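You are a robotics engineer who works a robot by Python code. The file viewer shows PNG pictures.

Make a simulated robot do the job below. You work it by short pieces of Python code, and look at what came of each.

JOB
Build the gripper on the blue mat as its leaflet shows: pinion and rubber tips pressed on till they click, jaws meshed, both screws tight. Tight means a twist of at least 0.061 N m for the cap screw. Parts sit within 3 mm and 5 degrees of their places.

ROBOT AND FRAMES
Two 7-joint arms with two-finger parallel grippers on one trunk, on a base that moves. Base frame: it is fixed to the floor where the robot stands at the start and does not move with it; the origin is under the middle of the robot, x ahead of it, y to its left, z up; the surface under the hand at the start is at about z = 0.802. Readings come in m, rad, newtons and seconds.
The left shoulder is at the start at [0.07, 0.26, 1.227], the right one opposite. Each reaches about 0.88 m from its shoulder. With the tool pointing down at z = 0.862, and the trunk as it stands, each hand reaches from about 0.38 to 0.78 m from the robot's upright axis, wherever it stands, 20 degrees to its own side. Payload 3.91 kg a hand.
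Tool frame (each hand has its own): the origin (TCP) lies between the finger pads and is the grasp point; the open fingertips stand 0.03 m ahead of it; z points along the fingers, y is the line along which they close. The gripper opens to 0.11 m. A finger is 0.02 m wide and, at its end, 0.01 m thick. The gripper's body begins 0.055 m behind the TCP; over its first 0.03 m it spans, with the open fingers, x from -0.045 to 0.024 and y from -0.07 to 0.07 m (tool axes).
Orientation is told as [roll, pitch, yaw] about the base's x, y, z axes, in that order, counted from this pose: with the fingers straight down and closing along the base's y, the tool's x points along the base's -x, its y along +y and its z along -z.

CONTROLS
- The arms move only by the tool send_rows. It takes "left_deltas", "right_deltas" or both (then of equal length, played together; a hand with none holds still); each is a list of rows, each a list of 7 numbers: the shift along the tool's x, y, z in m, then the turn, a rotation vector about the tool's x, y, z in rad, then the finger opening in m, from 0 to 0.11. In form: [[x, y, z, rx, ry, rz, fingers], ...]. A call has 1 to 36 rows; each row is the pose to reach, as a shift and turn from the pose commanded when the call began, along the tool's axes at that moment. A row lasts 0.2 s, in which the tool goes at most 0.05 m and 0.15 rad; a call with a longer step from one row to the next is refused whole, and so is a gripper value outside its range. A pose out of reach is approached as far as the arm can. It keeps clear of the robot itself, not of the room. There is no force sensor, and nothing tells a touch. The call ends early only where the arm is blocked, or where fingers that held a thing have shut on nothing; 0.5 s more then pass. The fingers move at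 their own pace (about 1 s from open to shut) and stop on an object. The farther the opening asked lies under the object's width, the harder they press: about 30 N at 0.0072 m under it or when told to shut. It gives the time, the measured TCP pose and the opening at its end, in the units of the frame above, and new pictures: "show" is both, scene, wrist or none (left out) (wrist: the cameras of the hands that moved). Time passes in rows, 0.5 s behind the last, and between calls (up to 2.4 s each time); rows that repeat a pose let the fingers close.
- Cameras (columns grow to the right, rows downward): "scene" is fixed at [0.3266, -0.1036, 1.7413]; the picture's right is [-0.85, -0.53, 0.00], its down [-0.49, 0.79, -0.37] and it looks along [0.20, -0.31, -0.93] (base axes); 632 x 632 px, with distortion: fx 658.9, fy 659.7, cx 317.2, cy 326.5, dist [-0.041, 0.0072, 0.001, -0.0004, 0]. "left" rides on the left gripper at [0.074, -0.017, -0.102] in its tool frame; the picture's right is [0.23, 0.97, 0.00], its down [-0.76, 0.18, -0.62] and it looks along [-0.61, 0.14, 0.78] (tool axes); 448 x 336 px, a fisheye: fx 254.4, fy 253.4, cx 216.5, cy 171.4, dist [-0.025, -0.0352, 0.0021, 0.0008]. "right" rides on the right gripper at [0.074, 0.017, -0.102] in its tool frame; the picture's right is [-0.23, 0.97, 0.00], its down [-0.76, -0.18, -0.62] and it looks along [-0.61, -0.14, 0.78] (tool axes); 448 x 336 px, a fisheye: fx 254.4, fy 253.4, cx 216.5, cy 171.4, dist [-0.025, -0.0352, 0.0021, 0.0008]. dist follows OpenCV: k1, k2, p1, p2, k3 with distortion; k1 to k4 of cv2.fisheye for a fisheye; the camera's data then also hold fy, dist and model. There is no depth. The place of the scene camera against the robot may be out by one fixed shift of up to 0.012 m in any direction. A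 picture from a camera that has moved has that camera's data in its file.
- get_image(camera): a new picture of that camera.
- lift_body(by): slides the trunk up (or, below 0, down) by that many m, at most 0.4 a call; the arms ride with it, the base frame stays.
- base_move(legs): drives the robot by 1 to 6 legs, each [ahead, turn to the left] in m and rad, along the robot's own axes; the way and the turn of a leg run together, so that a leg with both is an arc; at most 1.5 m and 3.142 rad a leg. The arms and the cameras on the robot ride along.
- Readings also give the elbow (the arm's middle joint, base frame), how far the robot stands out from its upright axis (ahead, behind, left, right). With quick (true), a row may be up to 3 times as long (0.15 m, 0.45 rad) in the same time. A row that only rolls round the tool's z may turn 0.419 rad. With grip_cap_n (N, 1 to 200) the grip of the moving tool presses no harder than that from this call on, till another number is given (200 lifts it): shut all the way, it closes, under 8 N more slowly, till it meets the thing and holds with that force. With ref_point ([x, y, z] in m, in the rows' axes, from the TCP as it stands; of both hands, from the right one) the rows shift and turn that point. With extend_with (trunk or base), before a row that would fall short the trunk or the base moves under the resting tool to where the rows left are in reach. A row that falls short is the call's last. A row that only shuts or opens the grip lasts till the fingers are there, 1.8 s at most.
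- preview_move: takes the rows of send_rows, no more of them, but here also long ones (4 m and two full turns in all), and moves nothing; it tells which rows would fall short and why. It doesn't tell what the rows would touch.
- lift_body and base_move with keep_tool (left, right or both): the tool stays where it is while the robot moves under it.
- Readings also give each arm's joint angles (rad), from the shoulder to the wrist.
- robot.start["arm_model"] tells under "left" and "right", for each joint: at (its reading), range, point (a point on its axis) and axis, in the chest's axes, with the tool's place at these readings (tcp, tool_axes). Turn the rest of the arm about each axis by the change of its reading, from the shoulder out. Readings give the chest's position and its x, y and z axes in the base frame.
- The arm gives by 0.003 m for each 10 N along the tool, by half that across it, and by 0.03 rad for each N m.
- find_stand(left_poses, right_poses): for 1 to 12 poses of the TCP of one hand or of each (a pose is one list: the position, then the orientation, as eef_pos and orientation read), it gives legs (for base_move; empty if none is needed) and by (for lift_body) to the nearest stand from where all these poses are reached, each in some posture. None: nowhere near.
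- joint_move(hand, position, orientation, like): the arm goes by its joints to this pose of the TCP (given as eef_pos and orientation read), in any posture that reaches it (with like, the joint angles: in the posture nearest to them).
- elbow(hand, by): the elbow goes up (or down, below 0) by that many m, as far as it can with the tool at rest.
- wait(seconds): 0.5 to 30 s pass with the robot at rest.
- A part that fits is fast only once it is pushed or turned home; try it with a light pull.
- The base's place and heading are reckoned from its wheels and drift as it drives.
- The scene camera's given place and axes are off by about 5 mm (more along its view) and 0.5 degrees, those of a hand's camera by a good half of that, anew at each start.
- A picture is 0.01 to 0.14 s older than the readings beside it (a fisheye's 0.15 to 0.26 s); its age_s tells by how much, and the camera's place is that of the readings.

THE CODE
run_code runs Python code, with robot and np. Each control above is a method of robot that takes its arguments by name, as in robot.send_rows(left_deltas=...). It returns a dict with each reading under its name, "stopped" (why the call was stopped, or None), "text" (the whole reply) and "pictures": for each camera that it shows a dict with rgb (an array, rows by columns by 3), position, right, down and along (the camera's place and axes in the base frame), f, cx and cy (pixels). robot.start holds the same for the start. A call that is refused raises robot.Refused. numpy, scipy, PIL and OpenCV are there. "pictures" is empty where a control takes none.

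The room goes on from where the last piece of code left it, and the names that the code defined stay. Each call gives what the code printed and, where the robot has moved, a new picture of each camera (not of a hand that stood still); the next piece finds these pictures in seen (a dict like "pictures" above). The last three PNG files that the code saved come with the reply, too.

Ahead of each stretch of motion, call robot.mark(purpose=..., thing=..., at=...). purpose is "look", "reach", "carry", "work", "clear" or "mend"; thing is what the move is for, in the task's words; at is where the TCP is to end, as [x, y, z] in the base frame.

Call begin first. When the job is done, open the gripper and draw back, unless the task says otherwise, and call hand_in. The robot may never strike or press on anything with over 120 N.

Request:
begin()

```text
The code runs in /workdir/runs/start0.
t: 0.0
left_eef_pos: [0.3143, -0.0362, 1.0536]
left_orientation: [-0.001, 0.0, -0.001]
left_finger_gap: 0.1099
left_joint angles: [2.094, -0.148, -1.719, 2.136, -1.096, 0.314, -2.389]
left_elbow: [0.3904, 0.176, 1.4032]
right_eef_pos: [0.3368, -0.4322, 1.0772]
right_orientation: [-0.001, 0.0, 0.0]
right_finger_gap: 0.1103
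right_joint angles: [-0.265, 2.166, 0.265, 2.391, -1.101, 0.344, 2.635]
right_elbow: [0.1536, -0.5702, 1.4312]
trunk travel left (down, up): [-0.737, 0.203]
robot x, y, heading: [0.0008, 0.0003, 0.005]
stands out: [0.476, 0.284, 0.325, 0.652]
chest position: [-0.0001, 0.0007, 1.2271]
chest axes: [[1.0, 0.0, -0.0001], [0.0, 1.0, 0.0002], [0.0001, -0.0002, 1.0]]
at 0 s; pictures: scene, right, left
```

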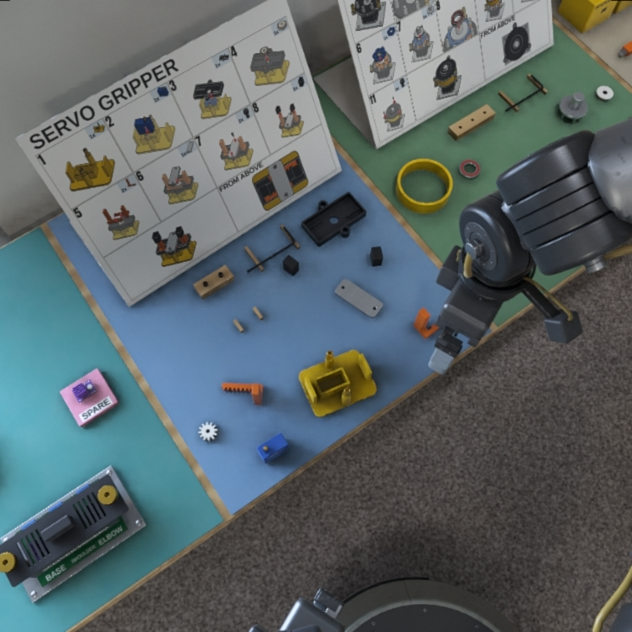

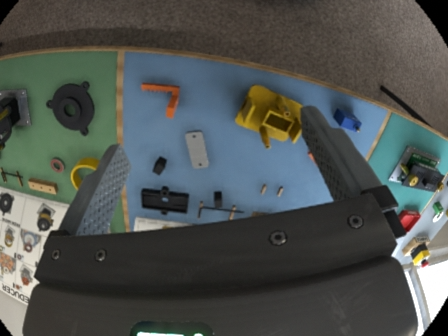

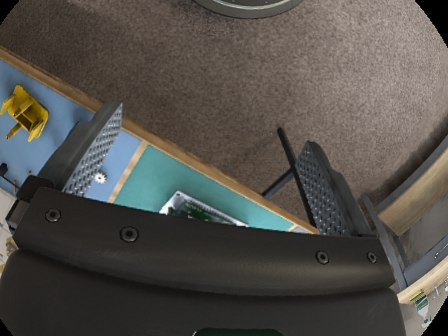

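```python
from PIL import Image
import cv2
print(robot.start.keys())
print(robot.start['text'])
P=robot.start['pictures']
for k,v in P.items():
    print(k,{a:b for a,b in v.items() if a!='rgb'})
print(robot.start['arm_model'])
def crop(img,box,s,name):
    im=Image.fromarray(np.asarray(img).astype(np.uint8)).crop(box)
    im=im.resize((int(im.width*s),int(im.height*s)),Image.LANCZOS); im.save(name)
crop(P['scene']['rgb'],(10,0,360,320),4,'a.png')
crop(P['scene']['rgb'],(170,170,470,480),4,'b.png')
crop(P['right']['rgb'],(100,50,400,240),4.5,'c.png')
```

```text
dict_keys(['stopped', 'text', 't', 'left_eef_pos', 'left_orientation', 'left_finger_gap', 'left_joint angles', 'left_elbow', 'right_eef_pos', 'right_orientation', 'right_finger_gap', 'right_joint angles', 'right_elbow', 'trunk travel left (down, up)', 'robot x, y, heading', 'stands out', 'chest position', 'chest axes', 'pictures', 'arm_model'])
t: 0.0
left_eef_pos: [0.3143, -0.0362, 1.0536]
left_orientation: [-0.001, 0.0, -0.001]
left_finger_gap: 0.1099
left_joint angles: [2.094, -0.148, -1.719, 2.136, -1.096, 0.314, -2.389]
left_elbow: [0.3904, 0.176, 1.4032]
right_eef_pos: [0.3368, -0.4322, 1.0772]
right_orientation: [-0.001, 0.0, 0.0]
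right_finger_gap: 0.1103
right_joint angles: [-0.265, 2.166, 0.265, 2.391, -1.101, 0.344, 2.635]
right_elbow: [0.1536, -0.5702, 1.4312]
trunk travel left (down, up): [-0.737, 0.203]
robot x, y, heading: [0.0008, 0.0003, 0.005]
stands out: [0.476, 0.284, 0.325, 0.652]
chest position: [-0.0001, 0.0007, 1.2271]
chest axes: [[1.0, 0.0, -0.0001], [0.0, 1.0, 0.0002], [0.0001, -0.0002, 1.0]]
scene {'position': array([ 0.3266, -0.1036,  1.7413]), 'right': array([-0.8479, -0.5302,  0.    ]), 'down': array([-0.4931,  0.7884, -0.3677]), 'along': array([ 0.195 , -0.3118, -0.9299]), 'f': 658.9, 'cx': 317.2, 'cy': 326.5, 'fy': 659.7, 'dist': array([-0.041 ,  0.0072,  0.001 , -0.0004,  0.    ]), 'model': 'radial', 'age_s': 0.102}
right {'position': array([ 0.2623, -0.4158,  1.181 ]), 'right': array([ 0.2271,  0.9739, -0.0019]), 'down': array([ 0.7616, -0.1765,  0.6236]), 'along': array([ 0.607 , -0.143 , -0.7818]), 'f': 254.4, 'cx': 216.5, 'cy': 171.4, 'fy': 253.4, 'dist': array([-0.025 , -0.0352,  0.0021,  0.0008]), 'model': 'fisheye', 'age_s': 0.187}
left {'position': array([ 0.2413, -0.0522,  1.1558]), 'right': array([-0.2275,  0.9738,  0.001 ]), 'down': array([0.7615, 0.1773, 0.6235]), 'along': array([ 0.6069,  0.1425, -0.7819]), 'f': 254.4, 'cx': 216.5, 'cy': 171.4, 'fy': 253.4, 'dist': array([-0.025 , -0.0352,  0.0021,  0.0008]), 'model': 'fisheye', 'age_s': 0.165}
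{'left': {'at': [2.09405, -0.14818, -1.71845, 2.13663, -1.09676, 0.31503, -2.38953], 'range': [[-1.15192, 2.96706], [-0.40143, 2.56563], [-2.56563, 2.56563], [0.03491, 2.51327], [-1.46608, 1.46608], [-2.00713, 2.00713], [-3.00197, 3.00197]], 'point': [[0.0698, 0.1881, 0.0], [0.0698, 0.2604, 0.0], [0.1671, 0.2437, 0.0561], [0.3923, 0.1743, 0.1809], [0.2969, -0.0192, 0.0898], [0.3145, -0.0356, 0.0161], [0.3145, -0.0356, -0.0389]], 'axis': [[0.0, -1.0, 0.0002], [-0.4998, 0.0002, 0.8661], [-0.8566, 0.1476, -0.4944], [0.5132, 0.1453, -0.8459], [-0.6947, 0.6491, -0.31], [0.6827, 0.7307, 0.0001], [-0.0003, 0.0001, 1.0]], 'slides': [False, False, False, False, False, False, False], 'tcp': [0.3145, -0.0356, -0.1739], 'tool_axes': [[-1.0, -0.0007, -0.0003], [-0.0007, 1.0, -0.0001], [0.0003, -0.0001, -1.0]]}, 'right': {'at': [-0.26564, 2.16665, 0.26494, 2.39058, -1.10113, 0.34383, 2.63492], 'range': [[-1.15192, 2.96706], [-0.40143, 2.56563], [-2.56563, 2.56563], [0.03491, 2.51327], [-1.46608, 1.46608], [-2.00713, 2.00713], [-3.00197, 3.00197]], 'point': [[0.0698, -0.1875, 0.0001], [0.0698, -0.2599, 0.0001], [0.0866, -0.3538, 0.0616], [0.1562, -0.5684, 0.2038], [0.3132, -0.4189, 0.1154], [0.3361, -0.4316, 0.0424], [0.3361, -0.4317, -0.0126]], 'axis': [[0.0, -1.0, 0.0002], [-0.965, 0.0001, 0.2623], [0.1472, -0.8275, 0.5418], [-0.0432, 0.5418, 0.8394], [0.8229, -0.4572, 0.3375], [0.4857, 0.8741, 0.0], [0.0003, -0.0002, -1.0]], 'slides': [False, False, False, False, False, False, False], 'tcp': [0.3361, -0.4317, -0.1476], 'tool_axes': [[-1.0, 0.0004, -0.0003], [0.0004, 1.0, -0.0002], [0.0003, -0.0002, -1.0]]}}
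at 0 s; pictures: a.png, b.png, c.png
```

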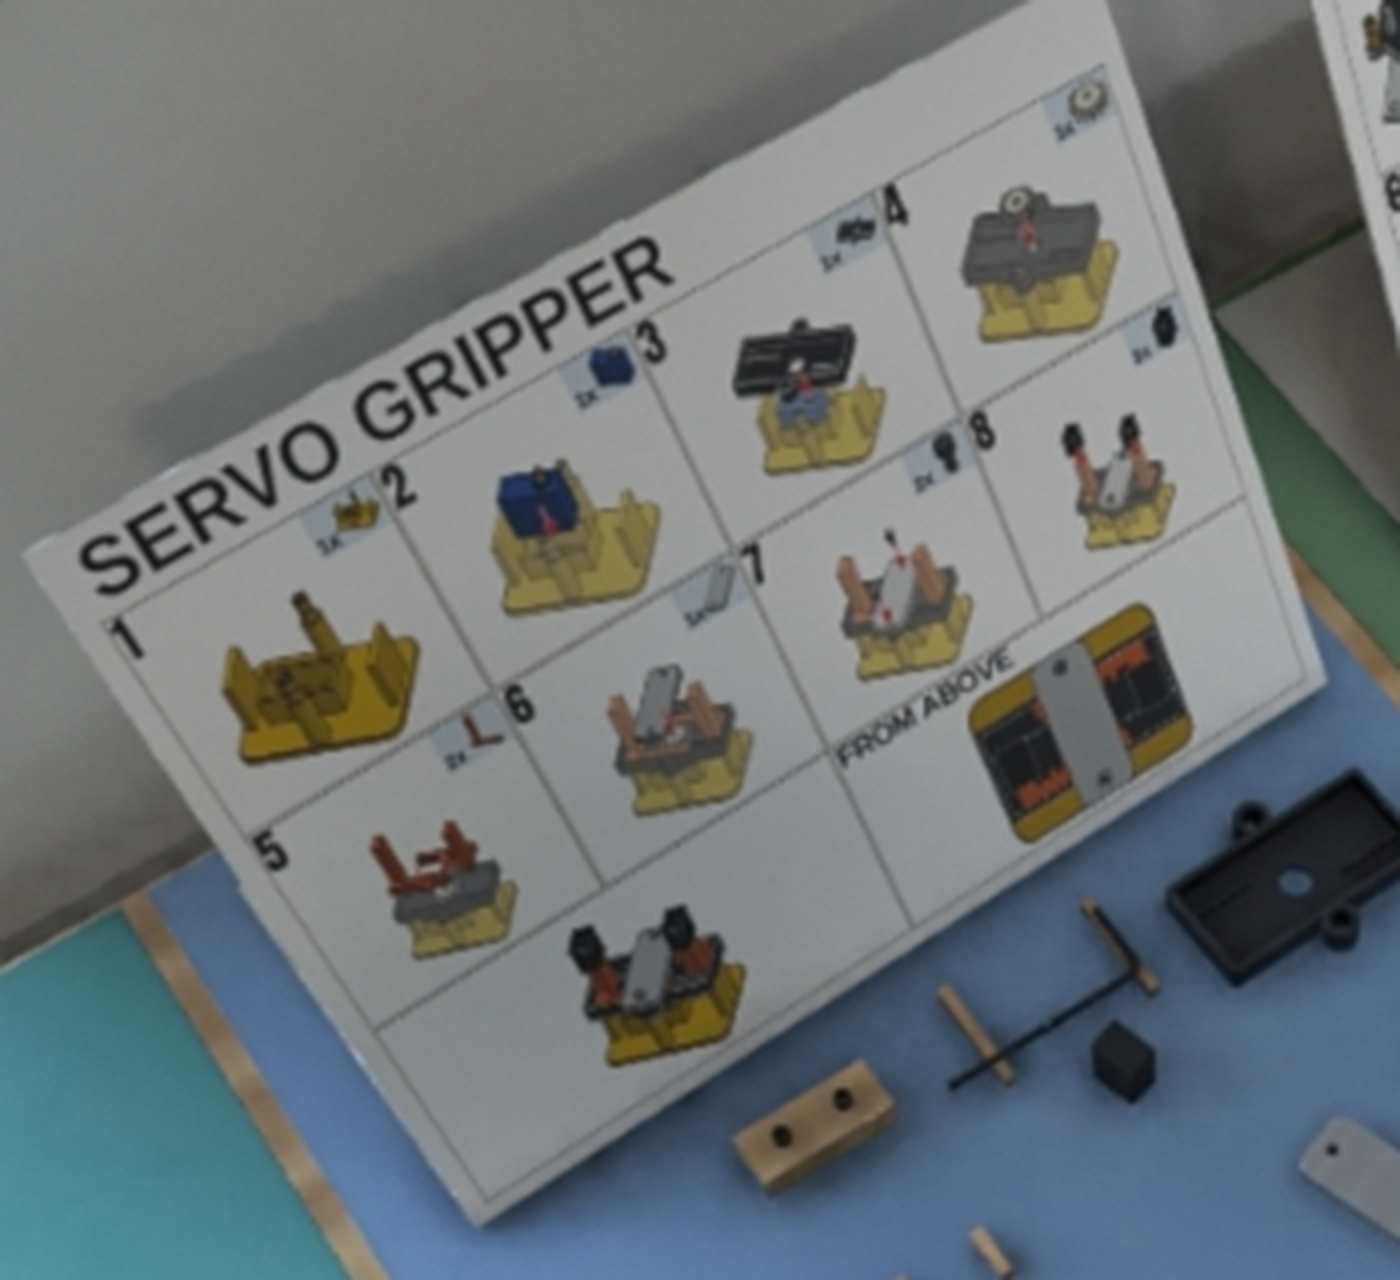

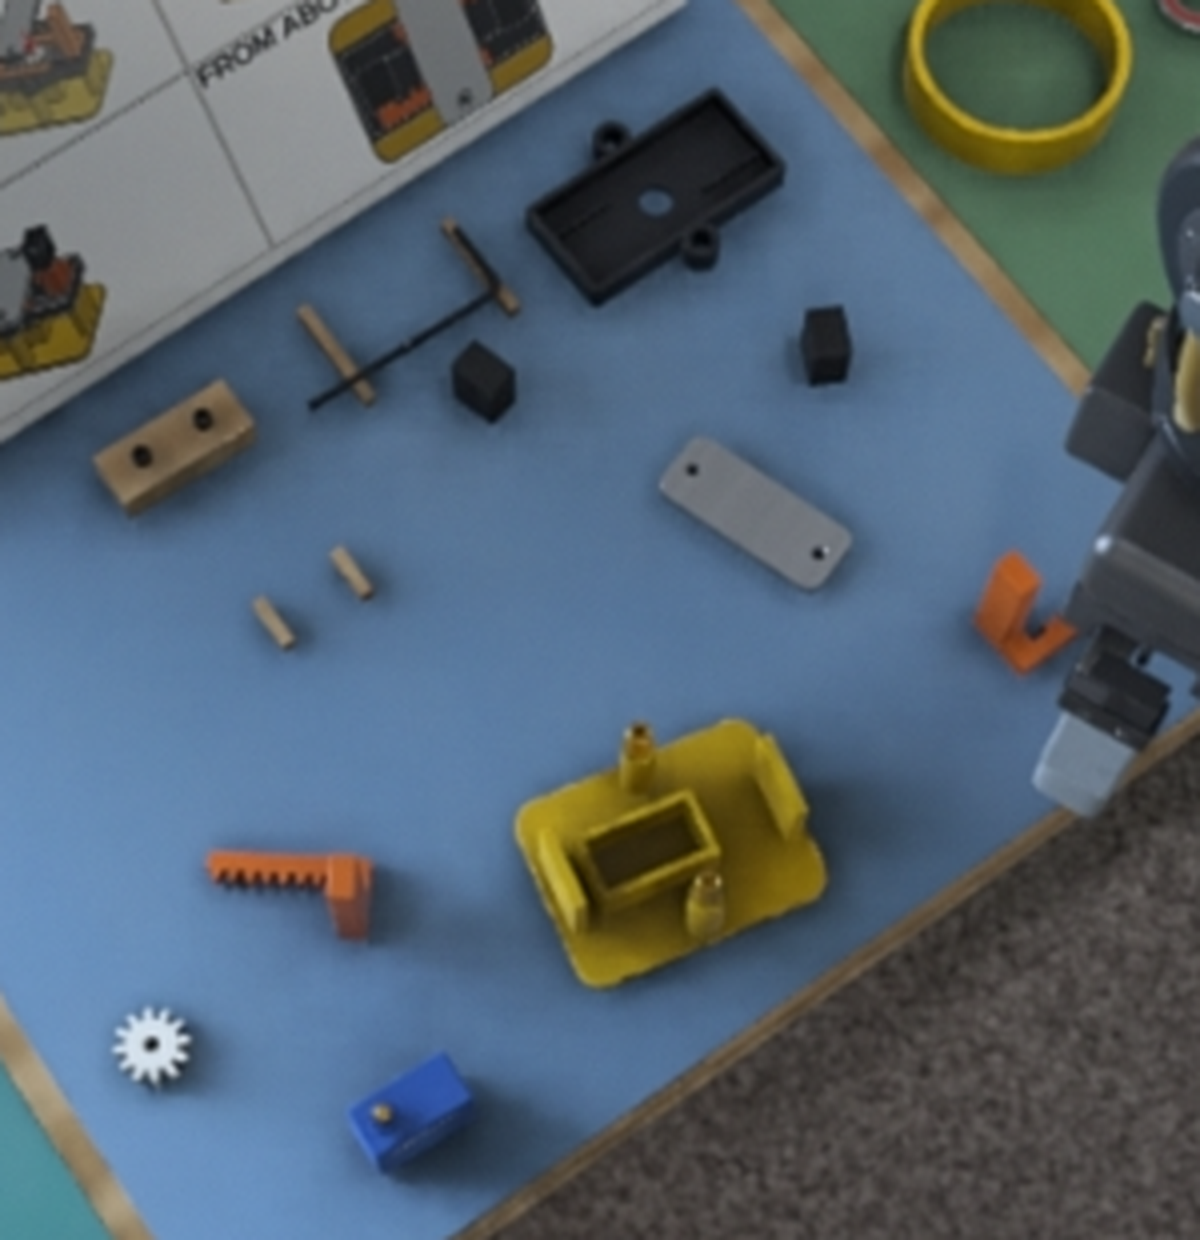

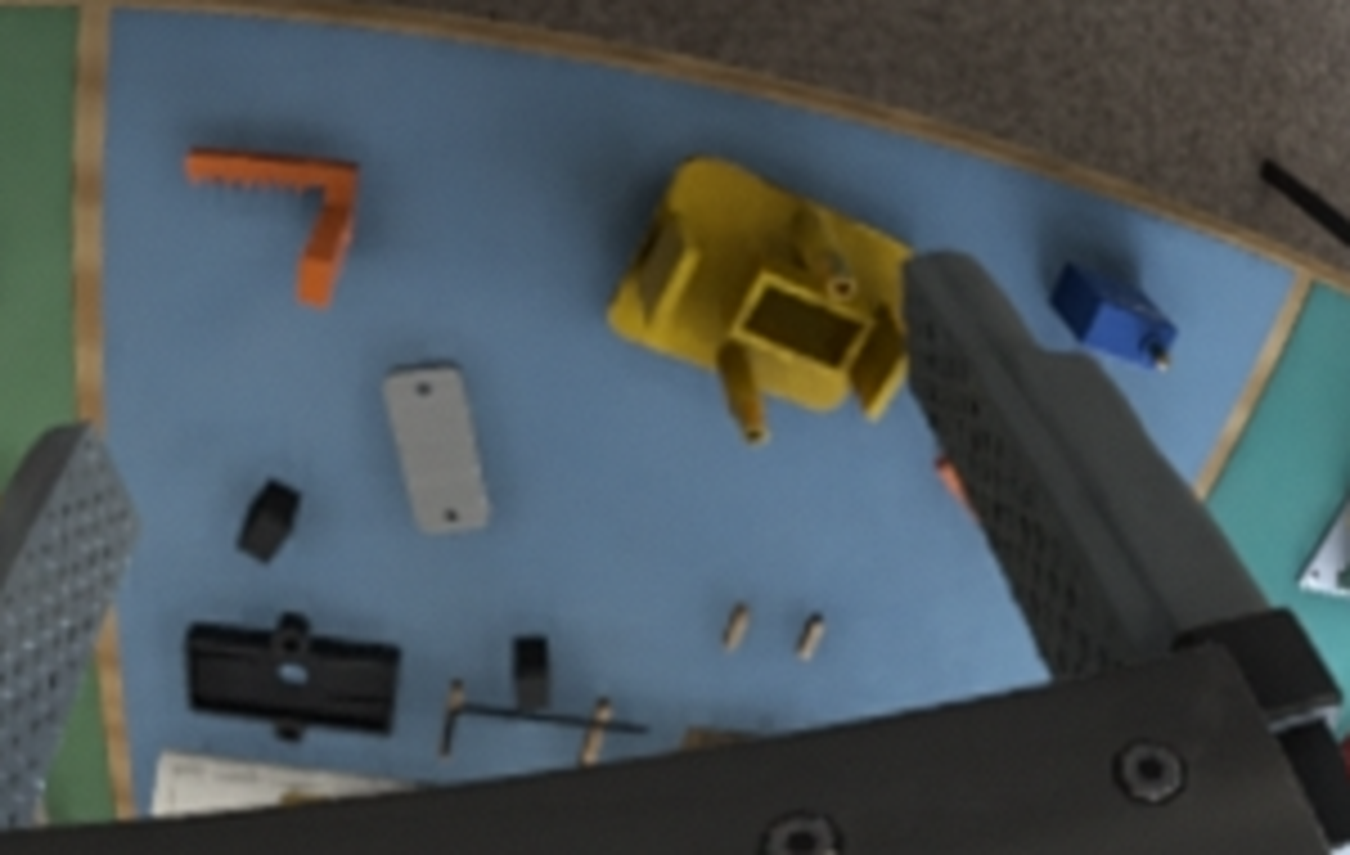

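```python
from scipy.spatial.transform import Rotation as Rot
from scipy.optimize import least_squares
np.set_printoptions(precision=4,suppress=True,linewidth=150)
def Kof(c): return np.array([[c['f'],0,c['cx']],[0,c['fy'],c['cy']],[0,0,1.]])
def Rof(c): return np.stack([c['right'],c['down'],c['along']],1)
def proj(c,X):
    X=np.atleast_2d(np.asarray(X,float)); Y=(X-c['position'])@Rof(c)
    d=c['dist']
    if c['model']=='fisheye':
        r=np.hypot(Y[:,0],Y[:,1]); th=np.arctan2(r,Y[:,2])
        td=th*(1+d[0]*th**2+d[1]*th**4+d[2]*th**6+d[3]*th**8)
        s=td/np.maximum(r,1e-12); x=Y[:,0]*s; y=Y[:,1]*s
    else:
        a=Y[:,0]/Y[:,2]; b=Y[:,1]/Y[:,2]; r2=a*a+b*b
        k=1+d[0]*r2+d[1]*r2**2+d[4]*r2**3
        x=a*k+2*d[2]*a*b+d[3]*(r2+2*a*a); y=b*k+d[2]*(r2+2*b*b)+2*d[3]*a*b
    return np.stack([c['f']*x+c['cx'],c['fy']*y+c['cy']],1)
def ray(c,uv):
    uv=np.atleast_2d(np.asarray(uv,float)).reshape(-1,1,2)
    if c['model']=='fisheye':
        x=(uv[:,0,0]-c['cx'])/c['f']; y=(uv[:,0,1]-c['cy'])/c['fy']; td=np.hypot(x,y); th=td.copy(); d=c['dist']
        for i in range(30):
            f=th*(1+d[0]*th**2+d[1]*th**4+d[2]*th**6+d[3]*th**8)-td
            g=1+3*d[0]*th**2+5*d[1]*th**4+7*d[2]*th**6+9*d[3]*th**8
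            th-=f/g
        s=np.sin(th)/np.maximum(td,1e-12); v=np.stack([x*s,y*s,np.cos(th)],1)
    else:
        n=cv2.undistortPoints(uv,Kof(c),np.array(c['dist']))[:,0]; v=np.c_[n,np.ones(len(n))]
    v=v@Rof(c).T
    return v/np.linalg.norm(v,axis=1,keepdims=True)
def onz(c,uv,z):
    v=ray(c,uv); t=(z-c['position'][2])/v[:,2]
    return np.squeeze(c['position']+v*t[:,None])
def tri(obs):
    A=np.zeros((3,3)); b=np.zeros(3)
    for c,uv in obs:
        v=ray(c,uv)[0]; M=np.eye(3)-np.outer(v,v); A+=M; b+=M@c['position']
    X=np.linalg.solve(A,b)
    return X,[ (proj(c,X)[0]-np.array(uv)).round(2) for c,uv in obs]
def avg(cam,n=6):
    L=[robot.get_image(camera=cam)['pictures'][cam] for i in range(n)]
    c=dict(L[-1]); c['rgb']=np.mean([l['rgb'].astype(np.float32) for l in L],0)
    return c
def ortho(c,o,ex,ey,w,h,res,name=None,gamma=1.0):
    # picture of plane: centre o, right ex, down ey
    nx=int(w/res); ny=int(h/res)
    a=(np.arange(nx)-nx/2+.5)*res; b=(np.arange(ny)-ny/2+.5)*res
    A,B=np.meshgrid(a,b)
    X=np.array(o)+A.reshape(-1,1)*np.array(ex)+B.reshape(-1,1)*np.array(ey)
    uv=proj(c,X).astype(np.float32)
    im=cv2.remap(np.asarray(c['rgb'],np.float32),uv[:,0].reshape(ny,nx),uv[:,1].reshape(ny,nx),cv2.INTER_CUBIC)
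    im=(255*(np.clip(im,0,255)/255)**gamma).astype(np.uint8)
    if name: Image.fromarray(im).save(name)
    return im
def zoom(c,box,s,name,gamma=1.0,pts=None,step=10,lines=None):
    img=np.clip(np.asarray(c['rgb'],np.float32),0,255)
    x0,y0,x1,y1=box
    M=np.array([[s,0,-(x0)*s],[0,s,-(y0)*s]],float)
    im=cv2.warpAffine(img,M,(int((x1-x0)*s),int((y1-y0)*s)),flags=cv2.INTER_CUBIC)
    im=np.ascontiguousarray((255*(np.clip(im,0,255)/255)**gamma).astype(np.uint8))
    for x in range((x0//step+1)*step,x1,step):
        X=int((x-x0)*s); cv2.line(im,(X,0),(X,8),(255,255,0),1); cv2.putText(im,str(x),(X-12,22),0,0.4,(255,255,0),1)
    for y in range((y0//step+1)*step,y1,step):
        Y=int((y-y0)*s); cv2.line(im,(0,Y),(8,Y),(255,255,0),1); cv2.putText(im,str(y),(10,Y+4),0,0.4,(255,255,0),1)
    if pts is not None:
        for p in np.atleast_2d(pts):
            cv2.drawMarker(im,(int(round((p[0]-x0)*s)),int(round((p[1]-y0)*s))),(255,0,0),cv2.MARKER_CROSS,9,1)
    if lines is not None:
        for L in lines:
            col=(255,0,0)
            if isinstance(L,tuple): L,col=L
            q=((proj(c,L)-[x0,y0])*s*16).round().astype(np.int32)
            cv2.polylines(im,[q],False,col,1,cv2.LINE_AA,4)
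    if name: Image.fromarray(im).save(name)
    return im
S0=avg('scene',10); R0=avg('right',8); L0=avg('left',8)
print(robot.get_image(camera='scene')['text'])
src=np.float32([[16,137.5],[283,-7],[341,170],[130,306]])
dst=np.float32([[0,0],[1500,0],[1500,1100],[0,1100]])
H=cv2.getPerspectiveTransform(src,dst)
im=cv2.warpPerspective(S0['rgb'],H,(1500,1100),flags=cv2.INTER_LANCZOS4)
im=im+1.0*(im-cv2.GaussianBlur(im,(0,0),6))
Image.fromarray(np.clip(im*1.4,0,255).astype(np.uint8)).save('a.png')
zoom(S0,(190,330,400,480),7,'b.png',0.8)
zoom(S0,(185,180,400,340),7,'c.png',0.6)
```

```text
taken
at 0 s; pictures: a.png, b.png, c.png
```

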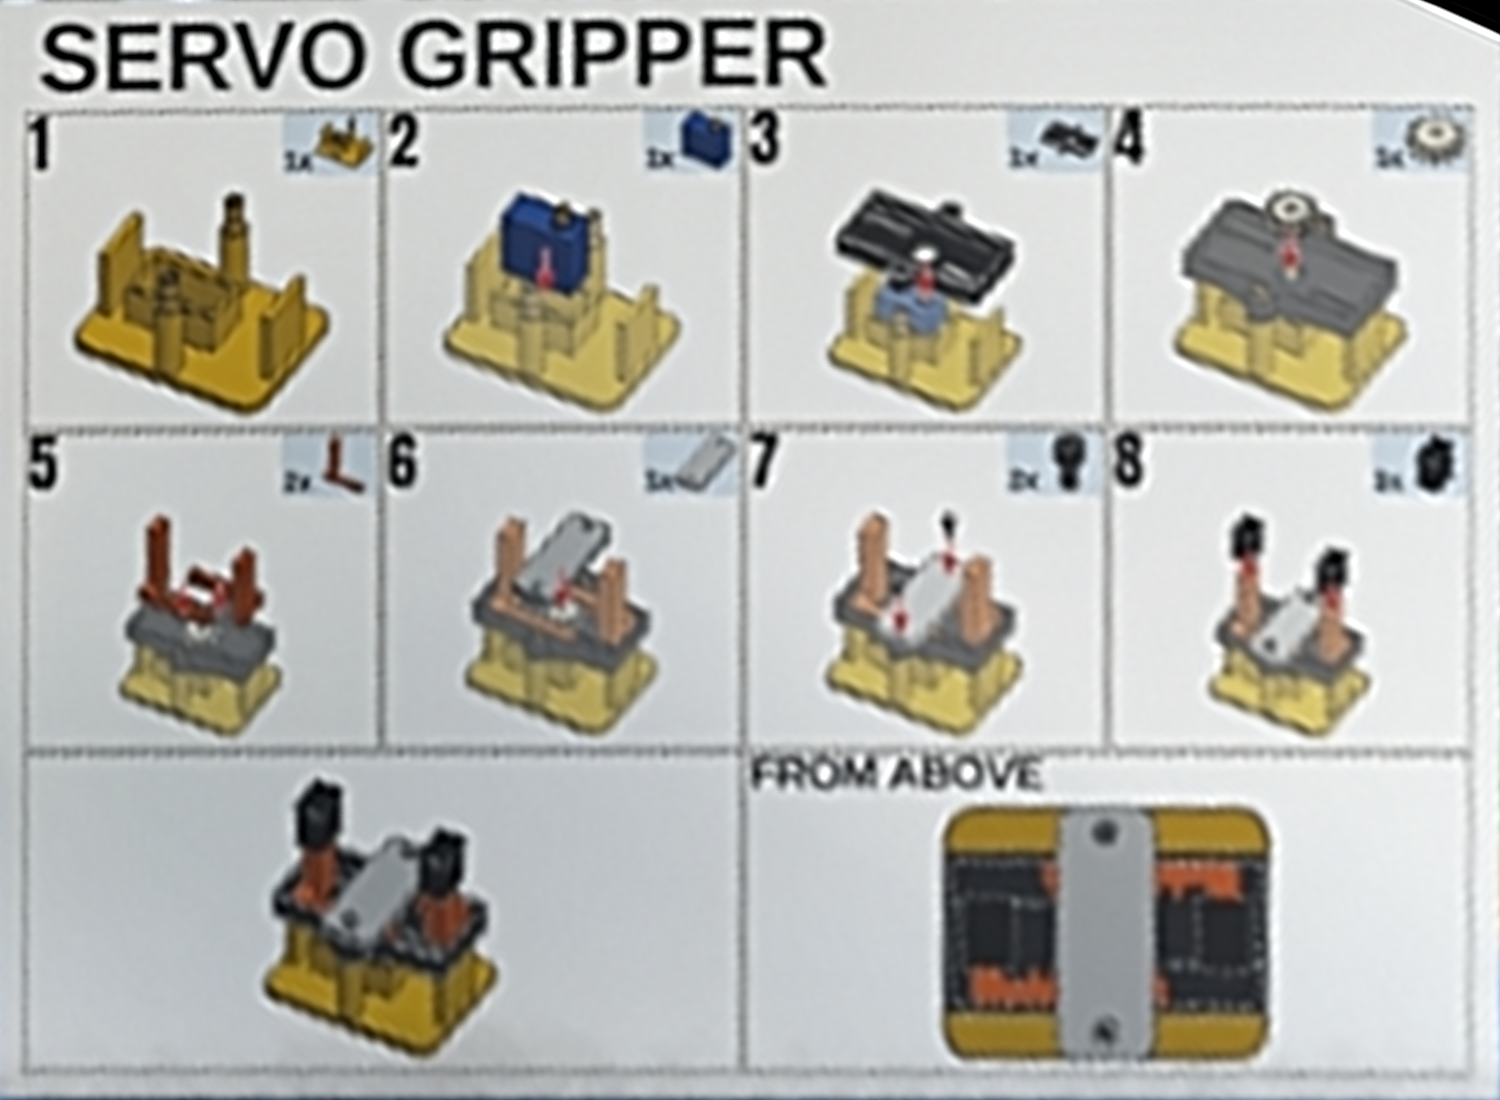

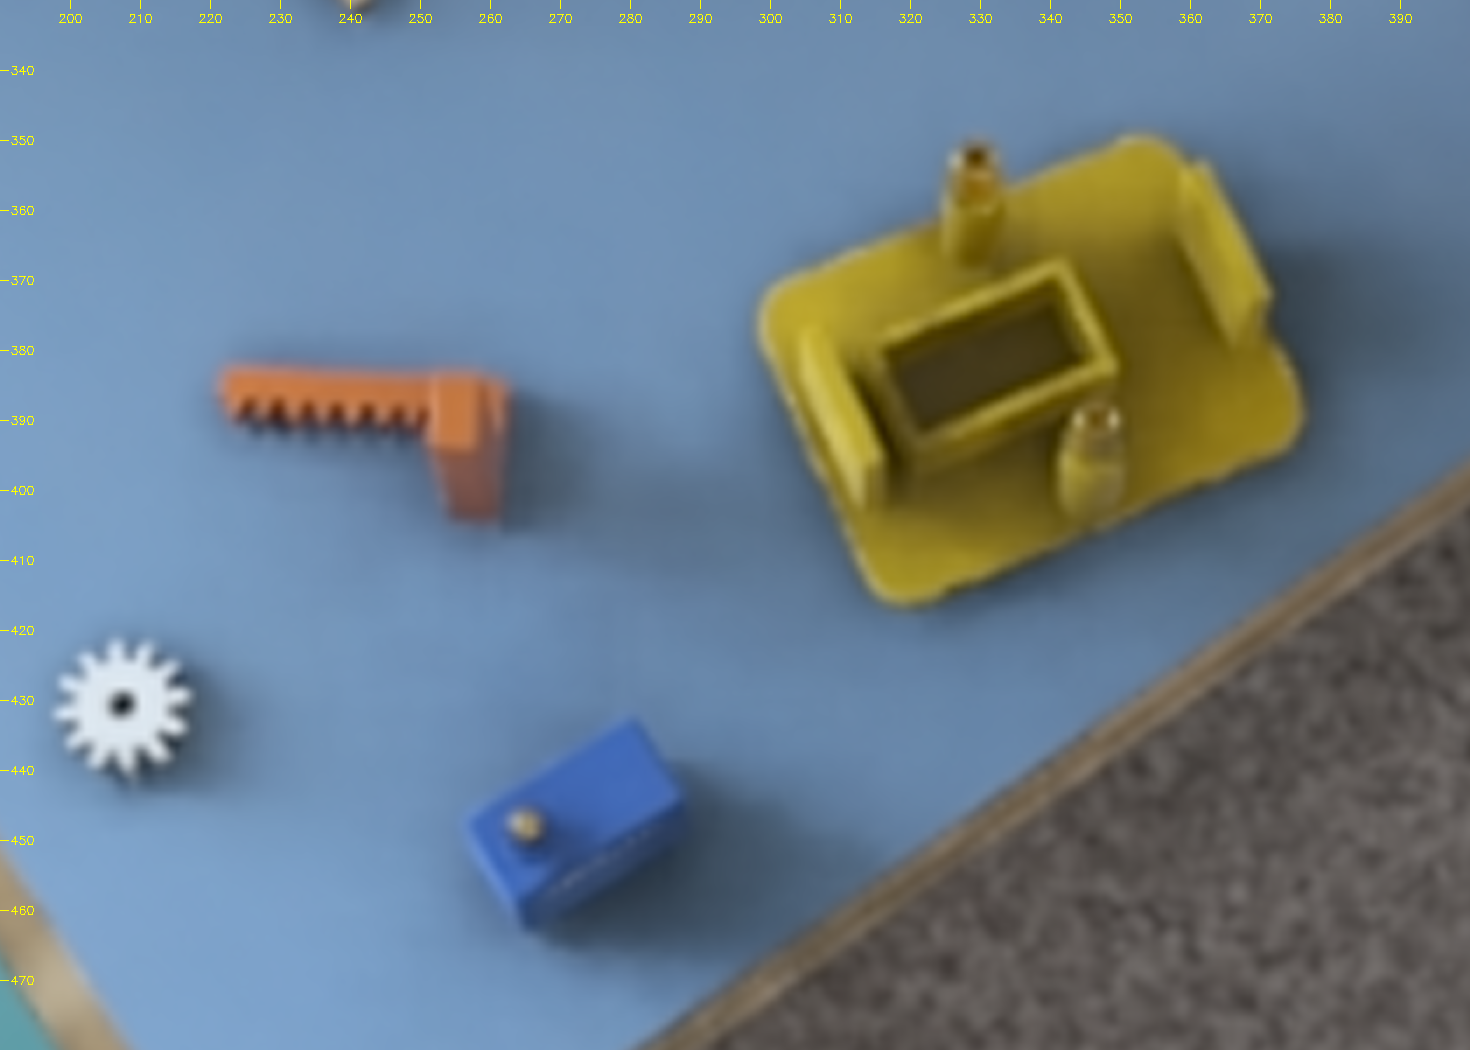

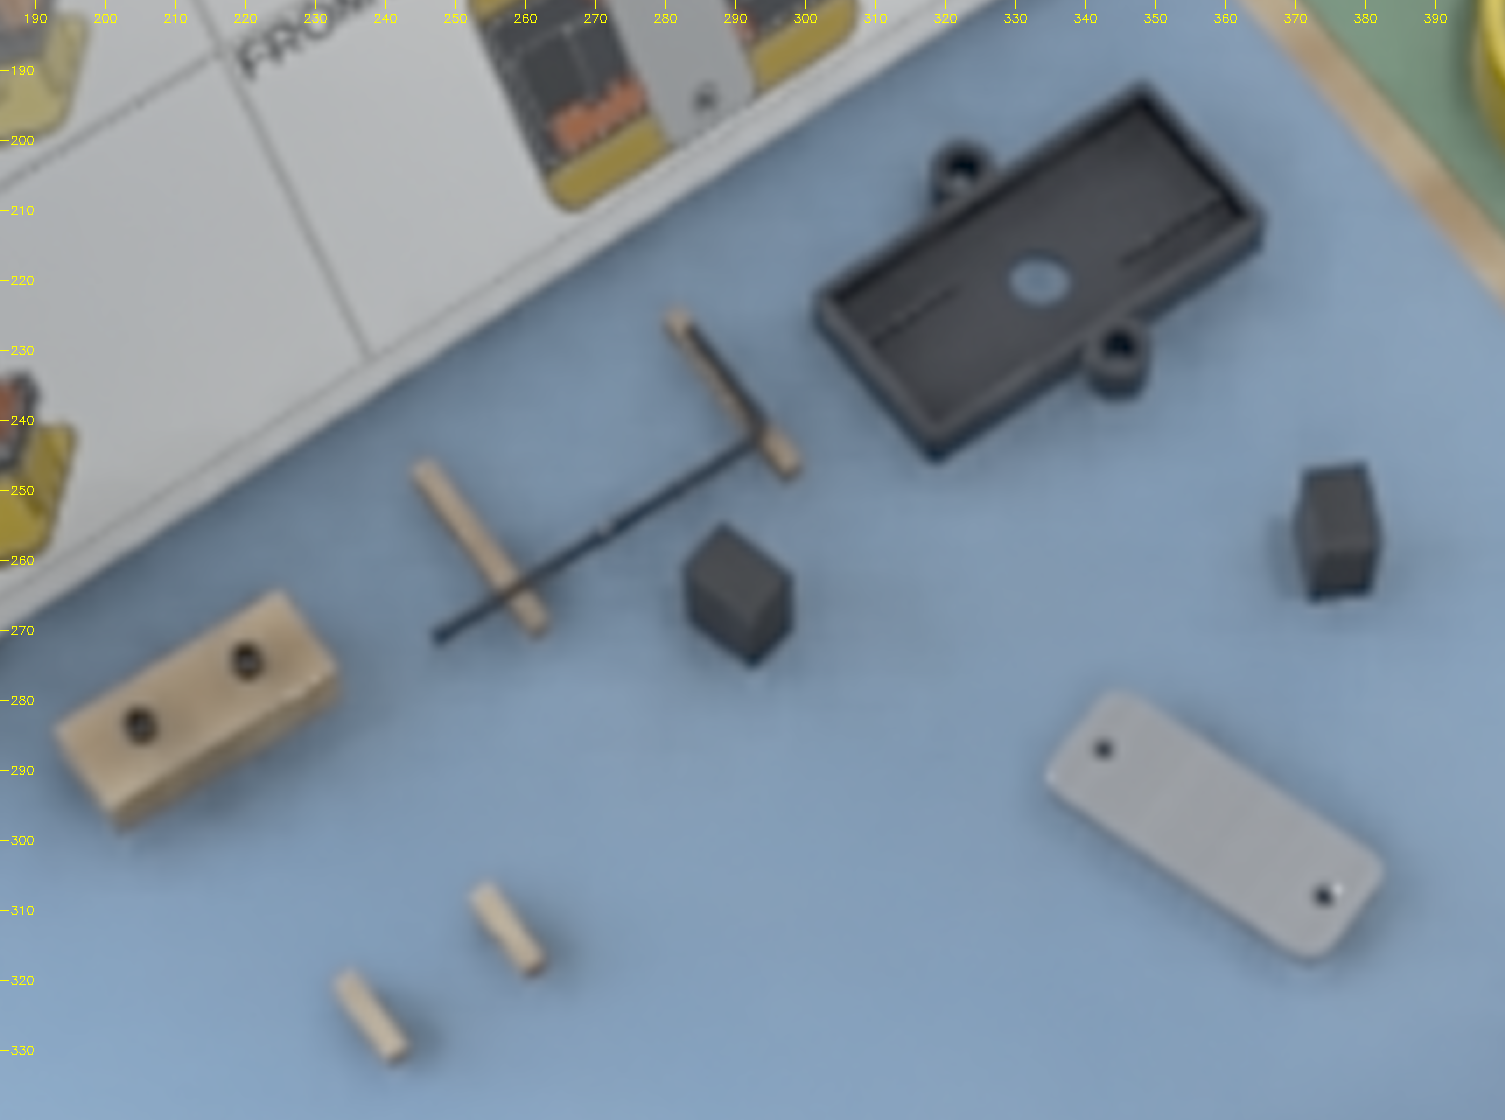

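```python
def topmap(c,cx,cy,z,w,h,res,name,gamma=0.7,step=0.05,lines=None):
    # up = +x, right = -y
    im=np.ascontiguousarray(ortho(c,[cx,cy,z],[0,-1,0],[-1,0,0],w,h,res,None,gamma))
    ny,nx=im.shape[:2]
    for k in range(int(np.ceil((cx-h/2)/step)),int(np.floor((cx+h/2)/step))+1):
        x=k*step; r=int(round((cx-x)/res+ny/2-.5)); cv2.line(im,(0,r),(10,r),(255,255,0),1); cv2.putText(im,'%.0f'%(x*1000),(12,r+4),0,0.4,(255,255,0),1)
        for j in range(int(np.ceil((cy-w/2)/step)),int(np.floor((cy+w/2)/step))+1):
            y=j*step; q=int(round((cy-y)/res+nx/2-.5)); cv2.circle(im,(q,r),1,(255,255,0),-1)
    for j in range(int(np.ceil((cy-w/2)/step)),int(np.floor((cy+w/2)/step))+1):
        y=j*step; q=int(round((cy-y)/res+nx/2-.5)); cv2.line(im,(q,0),(q,10),(255,255,0),1); cv2.putText(im,'%.0f'%(y*1000),(q-18,24),0,0.4,(255,255,0),1)
    if lines is not None:
        for L in lines:
            L=np.asarray(L); q=np.stack([(cy-L[:,1])/res+nx/2-.5,(cx-L[:,0])/res+ny/2-.5],1)
            cv2.polylines(im,[(q*16).round().astype(np.int32)],False,(255,0,0),1,cv2.LINE_AA,4)
    if name: Image.fromarray(im).save(name)
    return im
topmap(S0,0.58,-0.42,0.802,0.7,0.6,0.0005,'a.png')
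topmap(R0,0.58,-0.42,0.802,0.7,0.6,0.0005,'b.png')
zoom(R0,(130,70,380,230),6,'c.png',0.7)
```

```text
at 0 s; pictures: a.png, b.png, c.png
```

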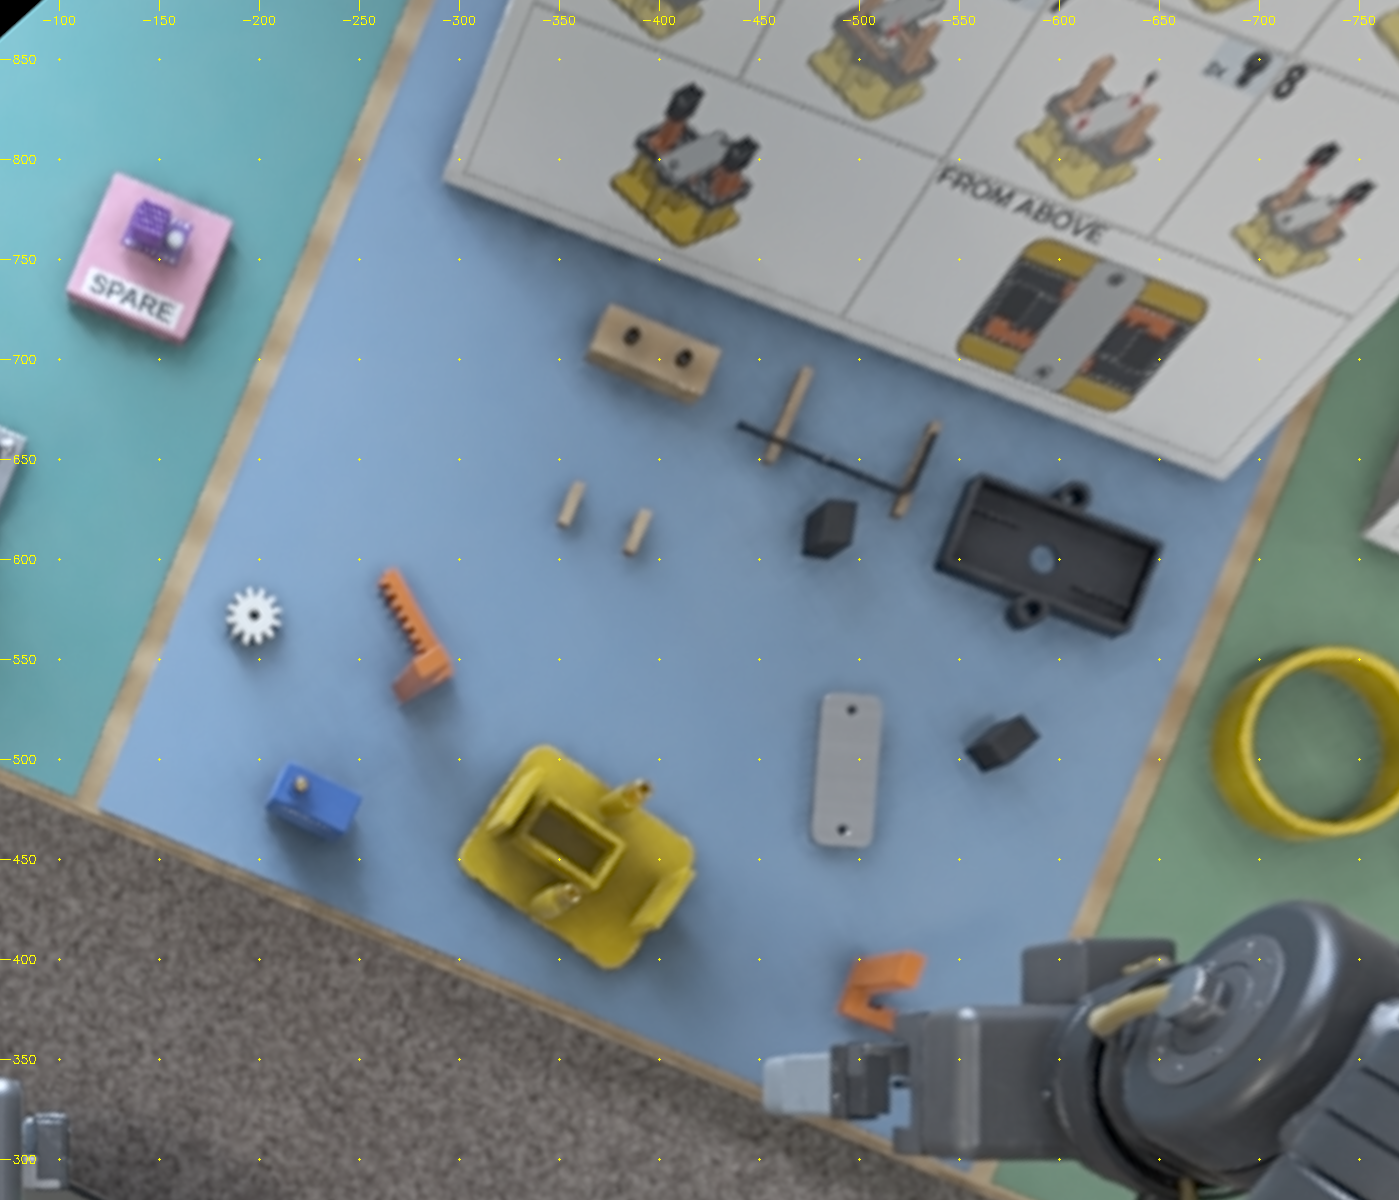

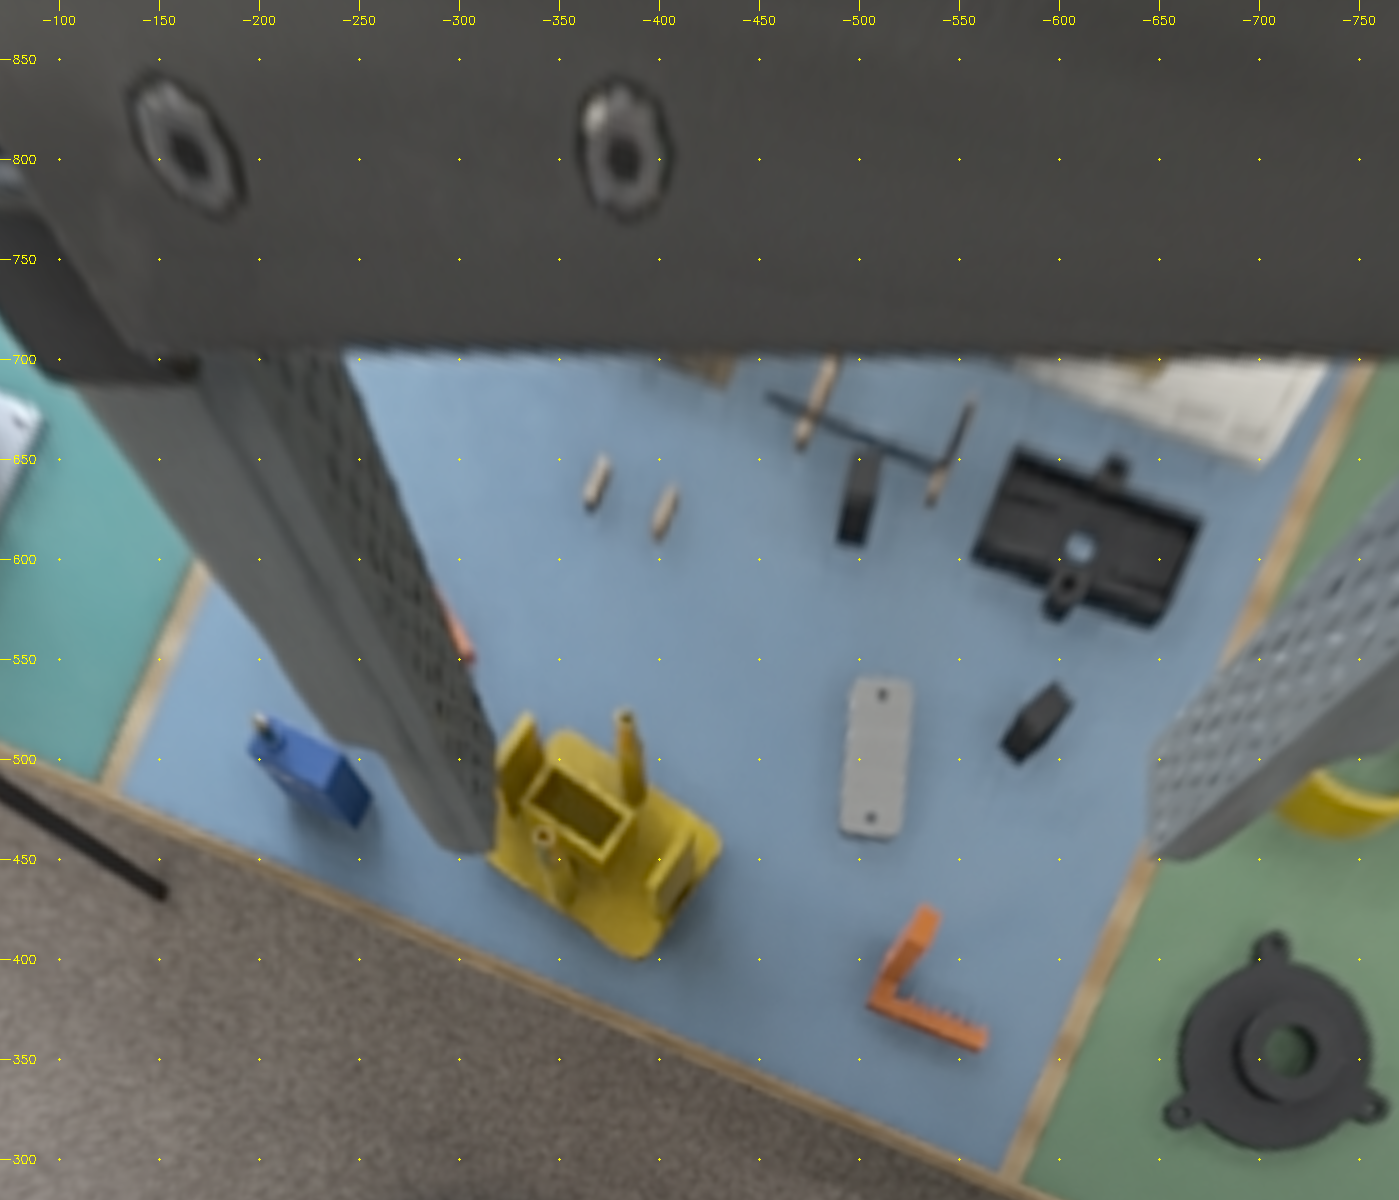

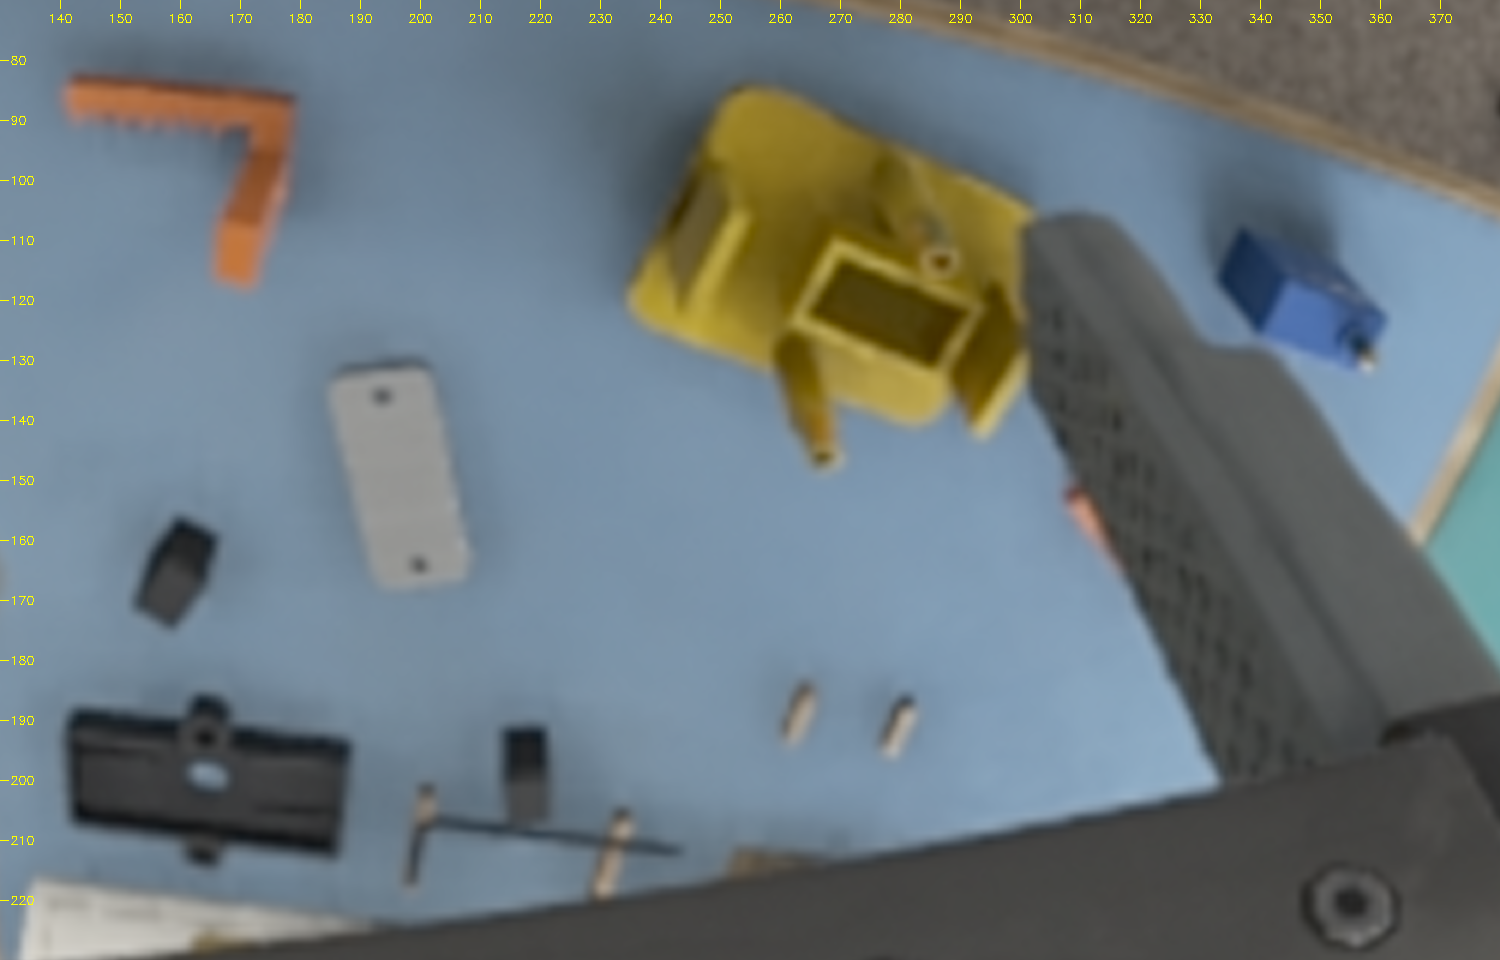

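```python
RB=np.diag([-1.,1,-1])
def Rori(o): return Rot.from_euler('xyz',o).as_matrix()@RB
def Ryaw(d): return Rori([0,0,np.radians(d)])
CMD={'right':[np.array(robot.start['right_eef_pos']),Ryaw(0)],'left':[np.array(robot.start['left_eef_pos']),Ryaw(0)]}
def torow(h,p,R,g):
    p0,R0_=CMD[h]
    return list(map(float,np.r_[R0_.T@(np.array(p)-p0),Rot.from_matrix(R0_.T@R).as_rotvec(),g]))
AM=robot.start['arm_model']
def fk(h,q):
    m=AM[h]; R=np.eye(3); t=np.zeros(3); pts=[]
    for i in range(7):
        a=np.array(m['axis'][i]); a=a/np.linalg.norm(a); p=np.array(m['point'][i])
        pts.append(R@p+t)
        Ri=Rot.from_rotvec(a*(q[i]-m['at'][i])).as_matrix()
        t=t+R@(p-Ri@p); R=R@Ri
    return R@np.array(m['tcp'])+t, R@np.array(m['tool_axes']).T, np.array(pts)
def prev(poses):
    r=robot.preview_move(right_deltas=[torow('right',p[:3],Ryaw(p[3]),0.05) for p in poses])
    print(poses[-1],r['text'])
    return r
r=prev([(0.48,-0.23,0.95,65),(0.48,-0.23,0.85,65)]); print(r.keys())
r=prev([(0.48,-0.23,0.95,65),(0.48,-0.23,0.85,65),(0.47,-0.3,0.95,150),(0.45,-0.36,0.95,233),(0.45,-0.36,0.86,233)])
r=prev([(0.45,-0.36,0.95,-37),(0.45,-0.36,0.86,-37)])
r=prev([(0.45,-0.36,0.95,-80),(0.45,-0.36,0.86,-80)])
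r=prev([(0.48,-0.23,0.95,-115),(0.48,-0.23,0.85,-115)])
r=prev([(0.6,-0.6,0.95,-21),(0.6,-0.6,0.835,-21)])
r=prev([(0.71,-0.39,0.95,-21),(0.71,-0.39,0.85,-21)])
r=prev([(0.39,-0.51,0.95,-21),(0.39,-0.51,0.85,-21)])
for nm,a,b in [('post1',(329.3,352.3),(267,146)),('post2',(346.8,389.5),(286.6,113.4)),('shaft',(265,447.7),(357.6,130)),('hole1',(342.5,287),(199.8,164.2)),('hole2',(374,307.8),(193.6,136)),('fr',(333.5,220.2),(164.5,199.2))]:
    print(nm,tri([(S0,a),(R0,b)]))
```

```text
(0.48, -0.23, 0.85, 65) right hand would fall short: row 1, 2 (row 1: joint 1, 2 at its end (1 is at the shoulder); short by 0.033 m and 0.122 rad; another posture of the arm reaches the last pose; with extend_with the robot looks for a place from which the rows are in reach)
dict_keys(['stopped', 'text', 'right hand would fall short', 'pictures'])
(0.45, -0.36, 0.86, 233) right hand would fall short: row 1, 2, 3, 4, 5 (row 1: joint 1, 2 at its end (1 is at the shoulder); short by 0.033 m and 0.122 rad; another posture of the arm reaches the last pose; with extend_with the robot looks for a place from which the rows are in reach)
(0.45, -0.36, 0.86, -37) right hand would fall short: row 1, 2 (row 1: joint 7 at its end (1 is at the shoulder); short by 0.099 m and 0.349 rad; another posture of the arm reaches the last pose; with extend_with the robot looks for a place from which the rows are in reach)
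(0.45, -0.36, 0.86, -80) right hand would fall short: row 1, 2 (row 1: joint 2, 7 at its end (1 is at the shoulder); short by 0.139 m and 1.047 rad; another posture of the arm reaches the last pose; with extend_with the robot looks for a place from which the rows are in reach)
(0.48, -0.23, 0.85, -115) right hand would fall short: row 1, 2 (row 1: joint 2, 7 at its end (1 is at the shoulder); short by 0.238 m and 1.71 rad; another posture of the arm reaches the last pose; with extend_with the robot looks for a place from which the rows are in reach)
(0.6, -0.6, 0.835, -21) right hand would fall short: row 1, 2 (row 1: joint 1, 2 at its end (1 is at the shoulder); short by 0.01 m and 0.017 rad; another posture of the arm reaches the last pose; with extend_with the robot looks for a place from which the rows are in reach)
(0.71, -0.39, 0.85, -21) right hand would fall short: row 1, 2 (row 1: joint 1, 2 at its end (1 is at the shoulder); short by 0.109 m and 0.105 rad; another posture of the arm reaches the last pose; with extend_with the robot looks for a place from which the rows are in reach)
(0.39, -0.51, 0.85, -21) every row is in reach
post1 (array([ 0.4816, -0.3831,  0.8509]), [array([-0.42, -4.48]), array([ 2.53, -3.21])])
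post2 (array([ 0.4322, -0.3481,  0.8489]), [array([-1.06, -3.72]), array([ 1.79, -3.08])])
shaft (array([ 0.4867, -0.2201,  0.8405]), [array([-1.64, -4.39]), array([ 1.62, -3.16])])
hole1 (array([ 0.528 , -0.504 ,  0.8022]), [array([ 1.06, -4.83]), array([ 3.26, -2.62])])
hole2 (array([ 0.4689, -0.5002,  0.7984]), [array([ 0.6 , -4.46]), array([ 2.98, -2.71])])
fr (array([ 0.6011, -0.6005,  0.8032]), [array([ 2.39, -4.66]), array([ 3.55, -1.83])])
at 0 s; pictures: scene
```

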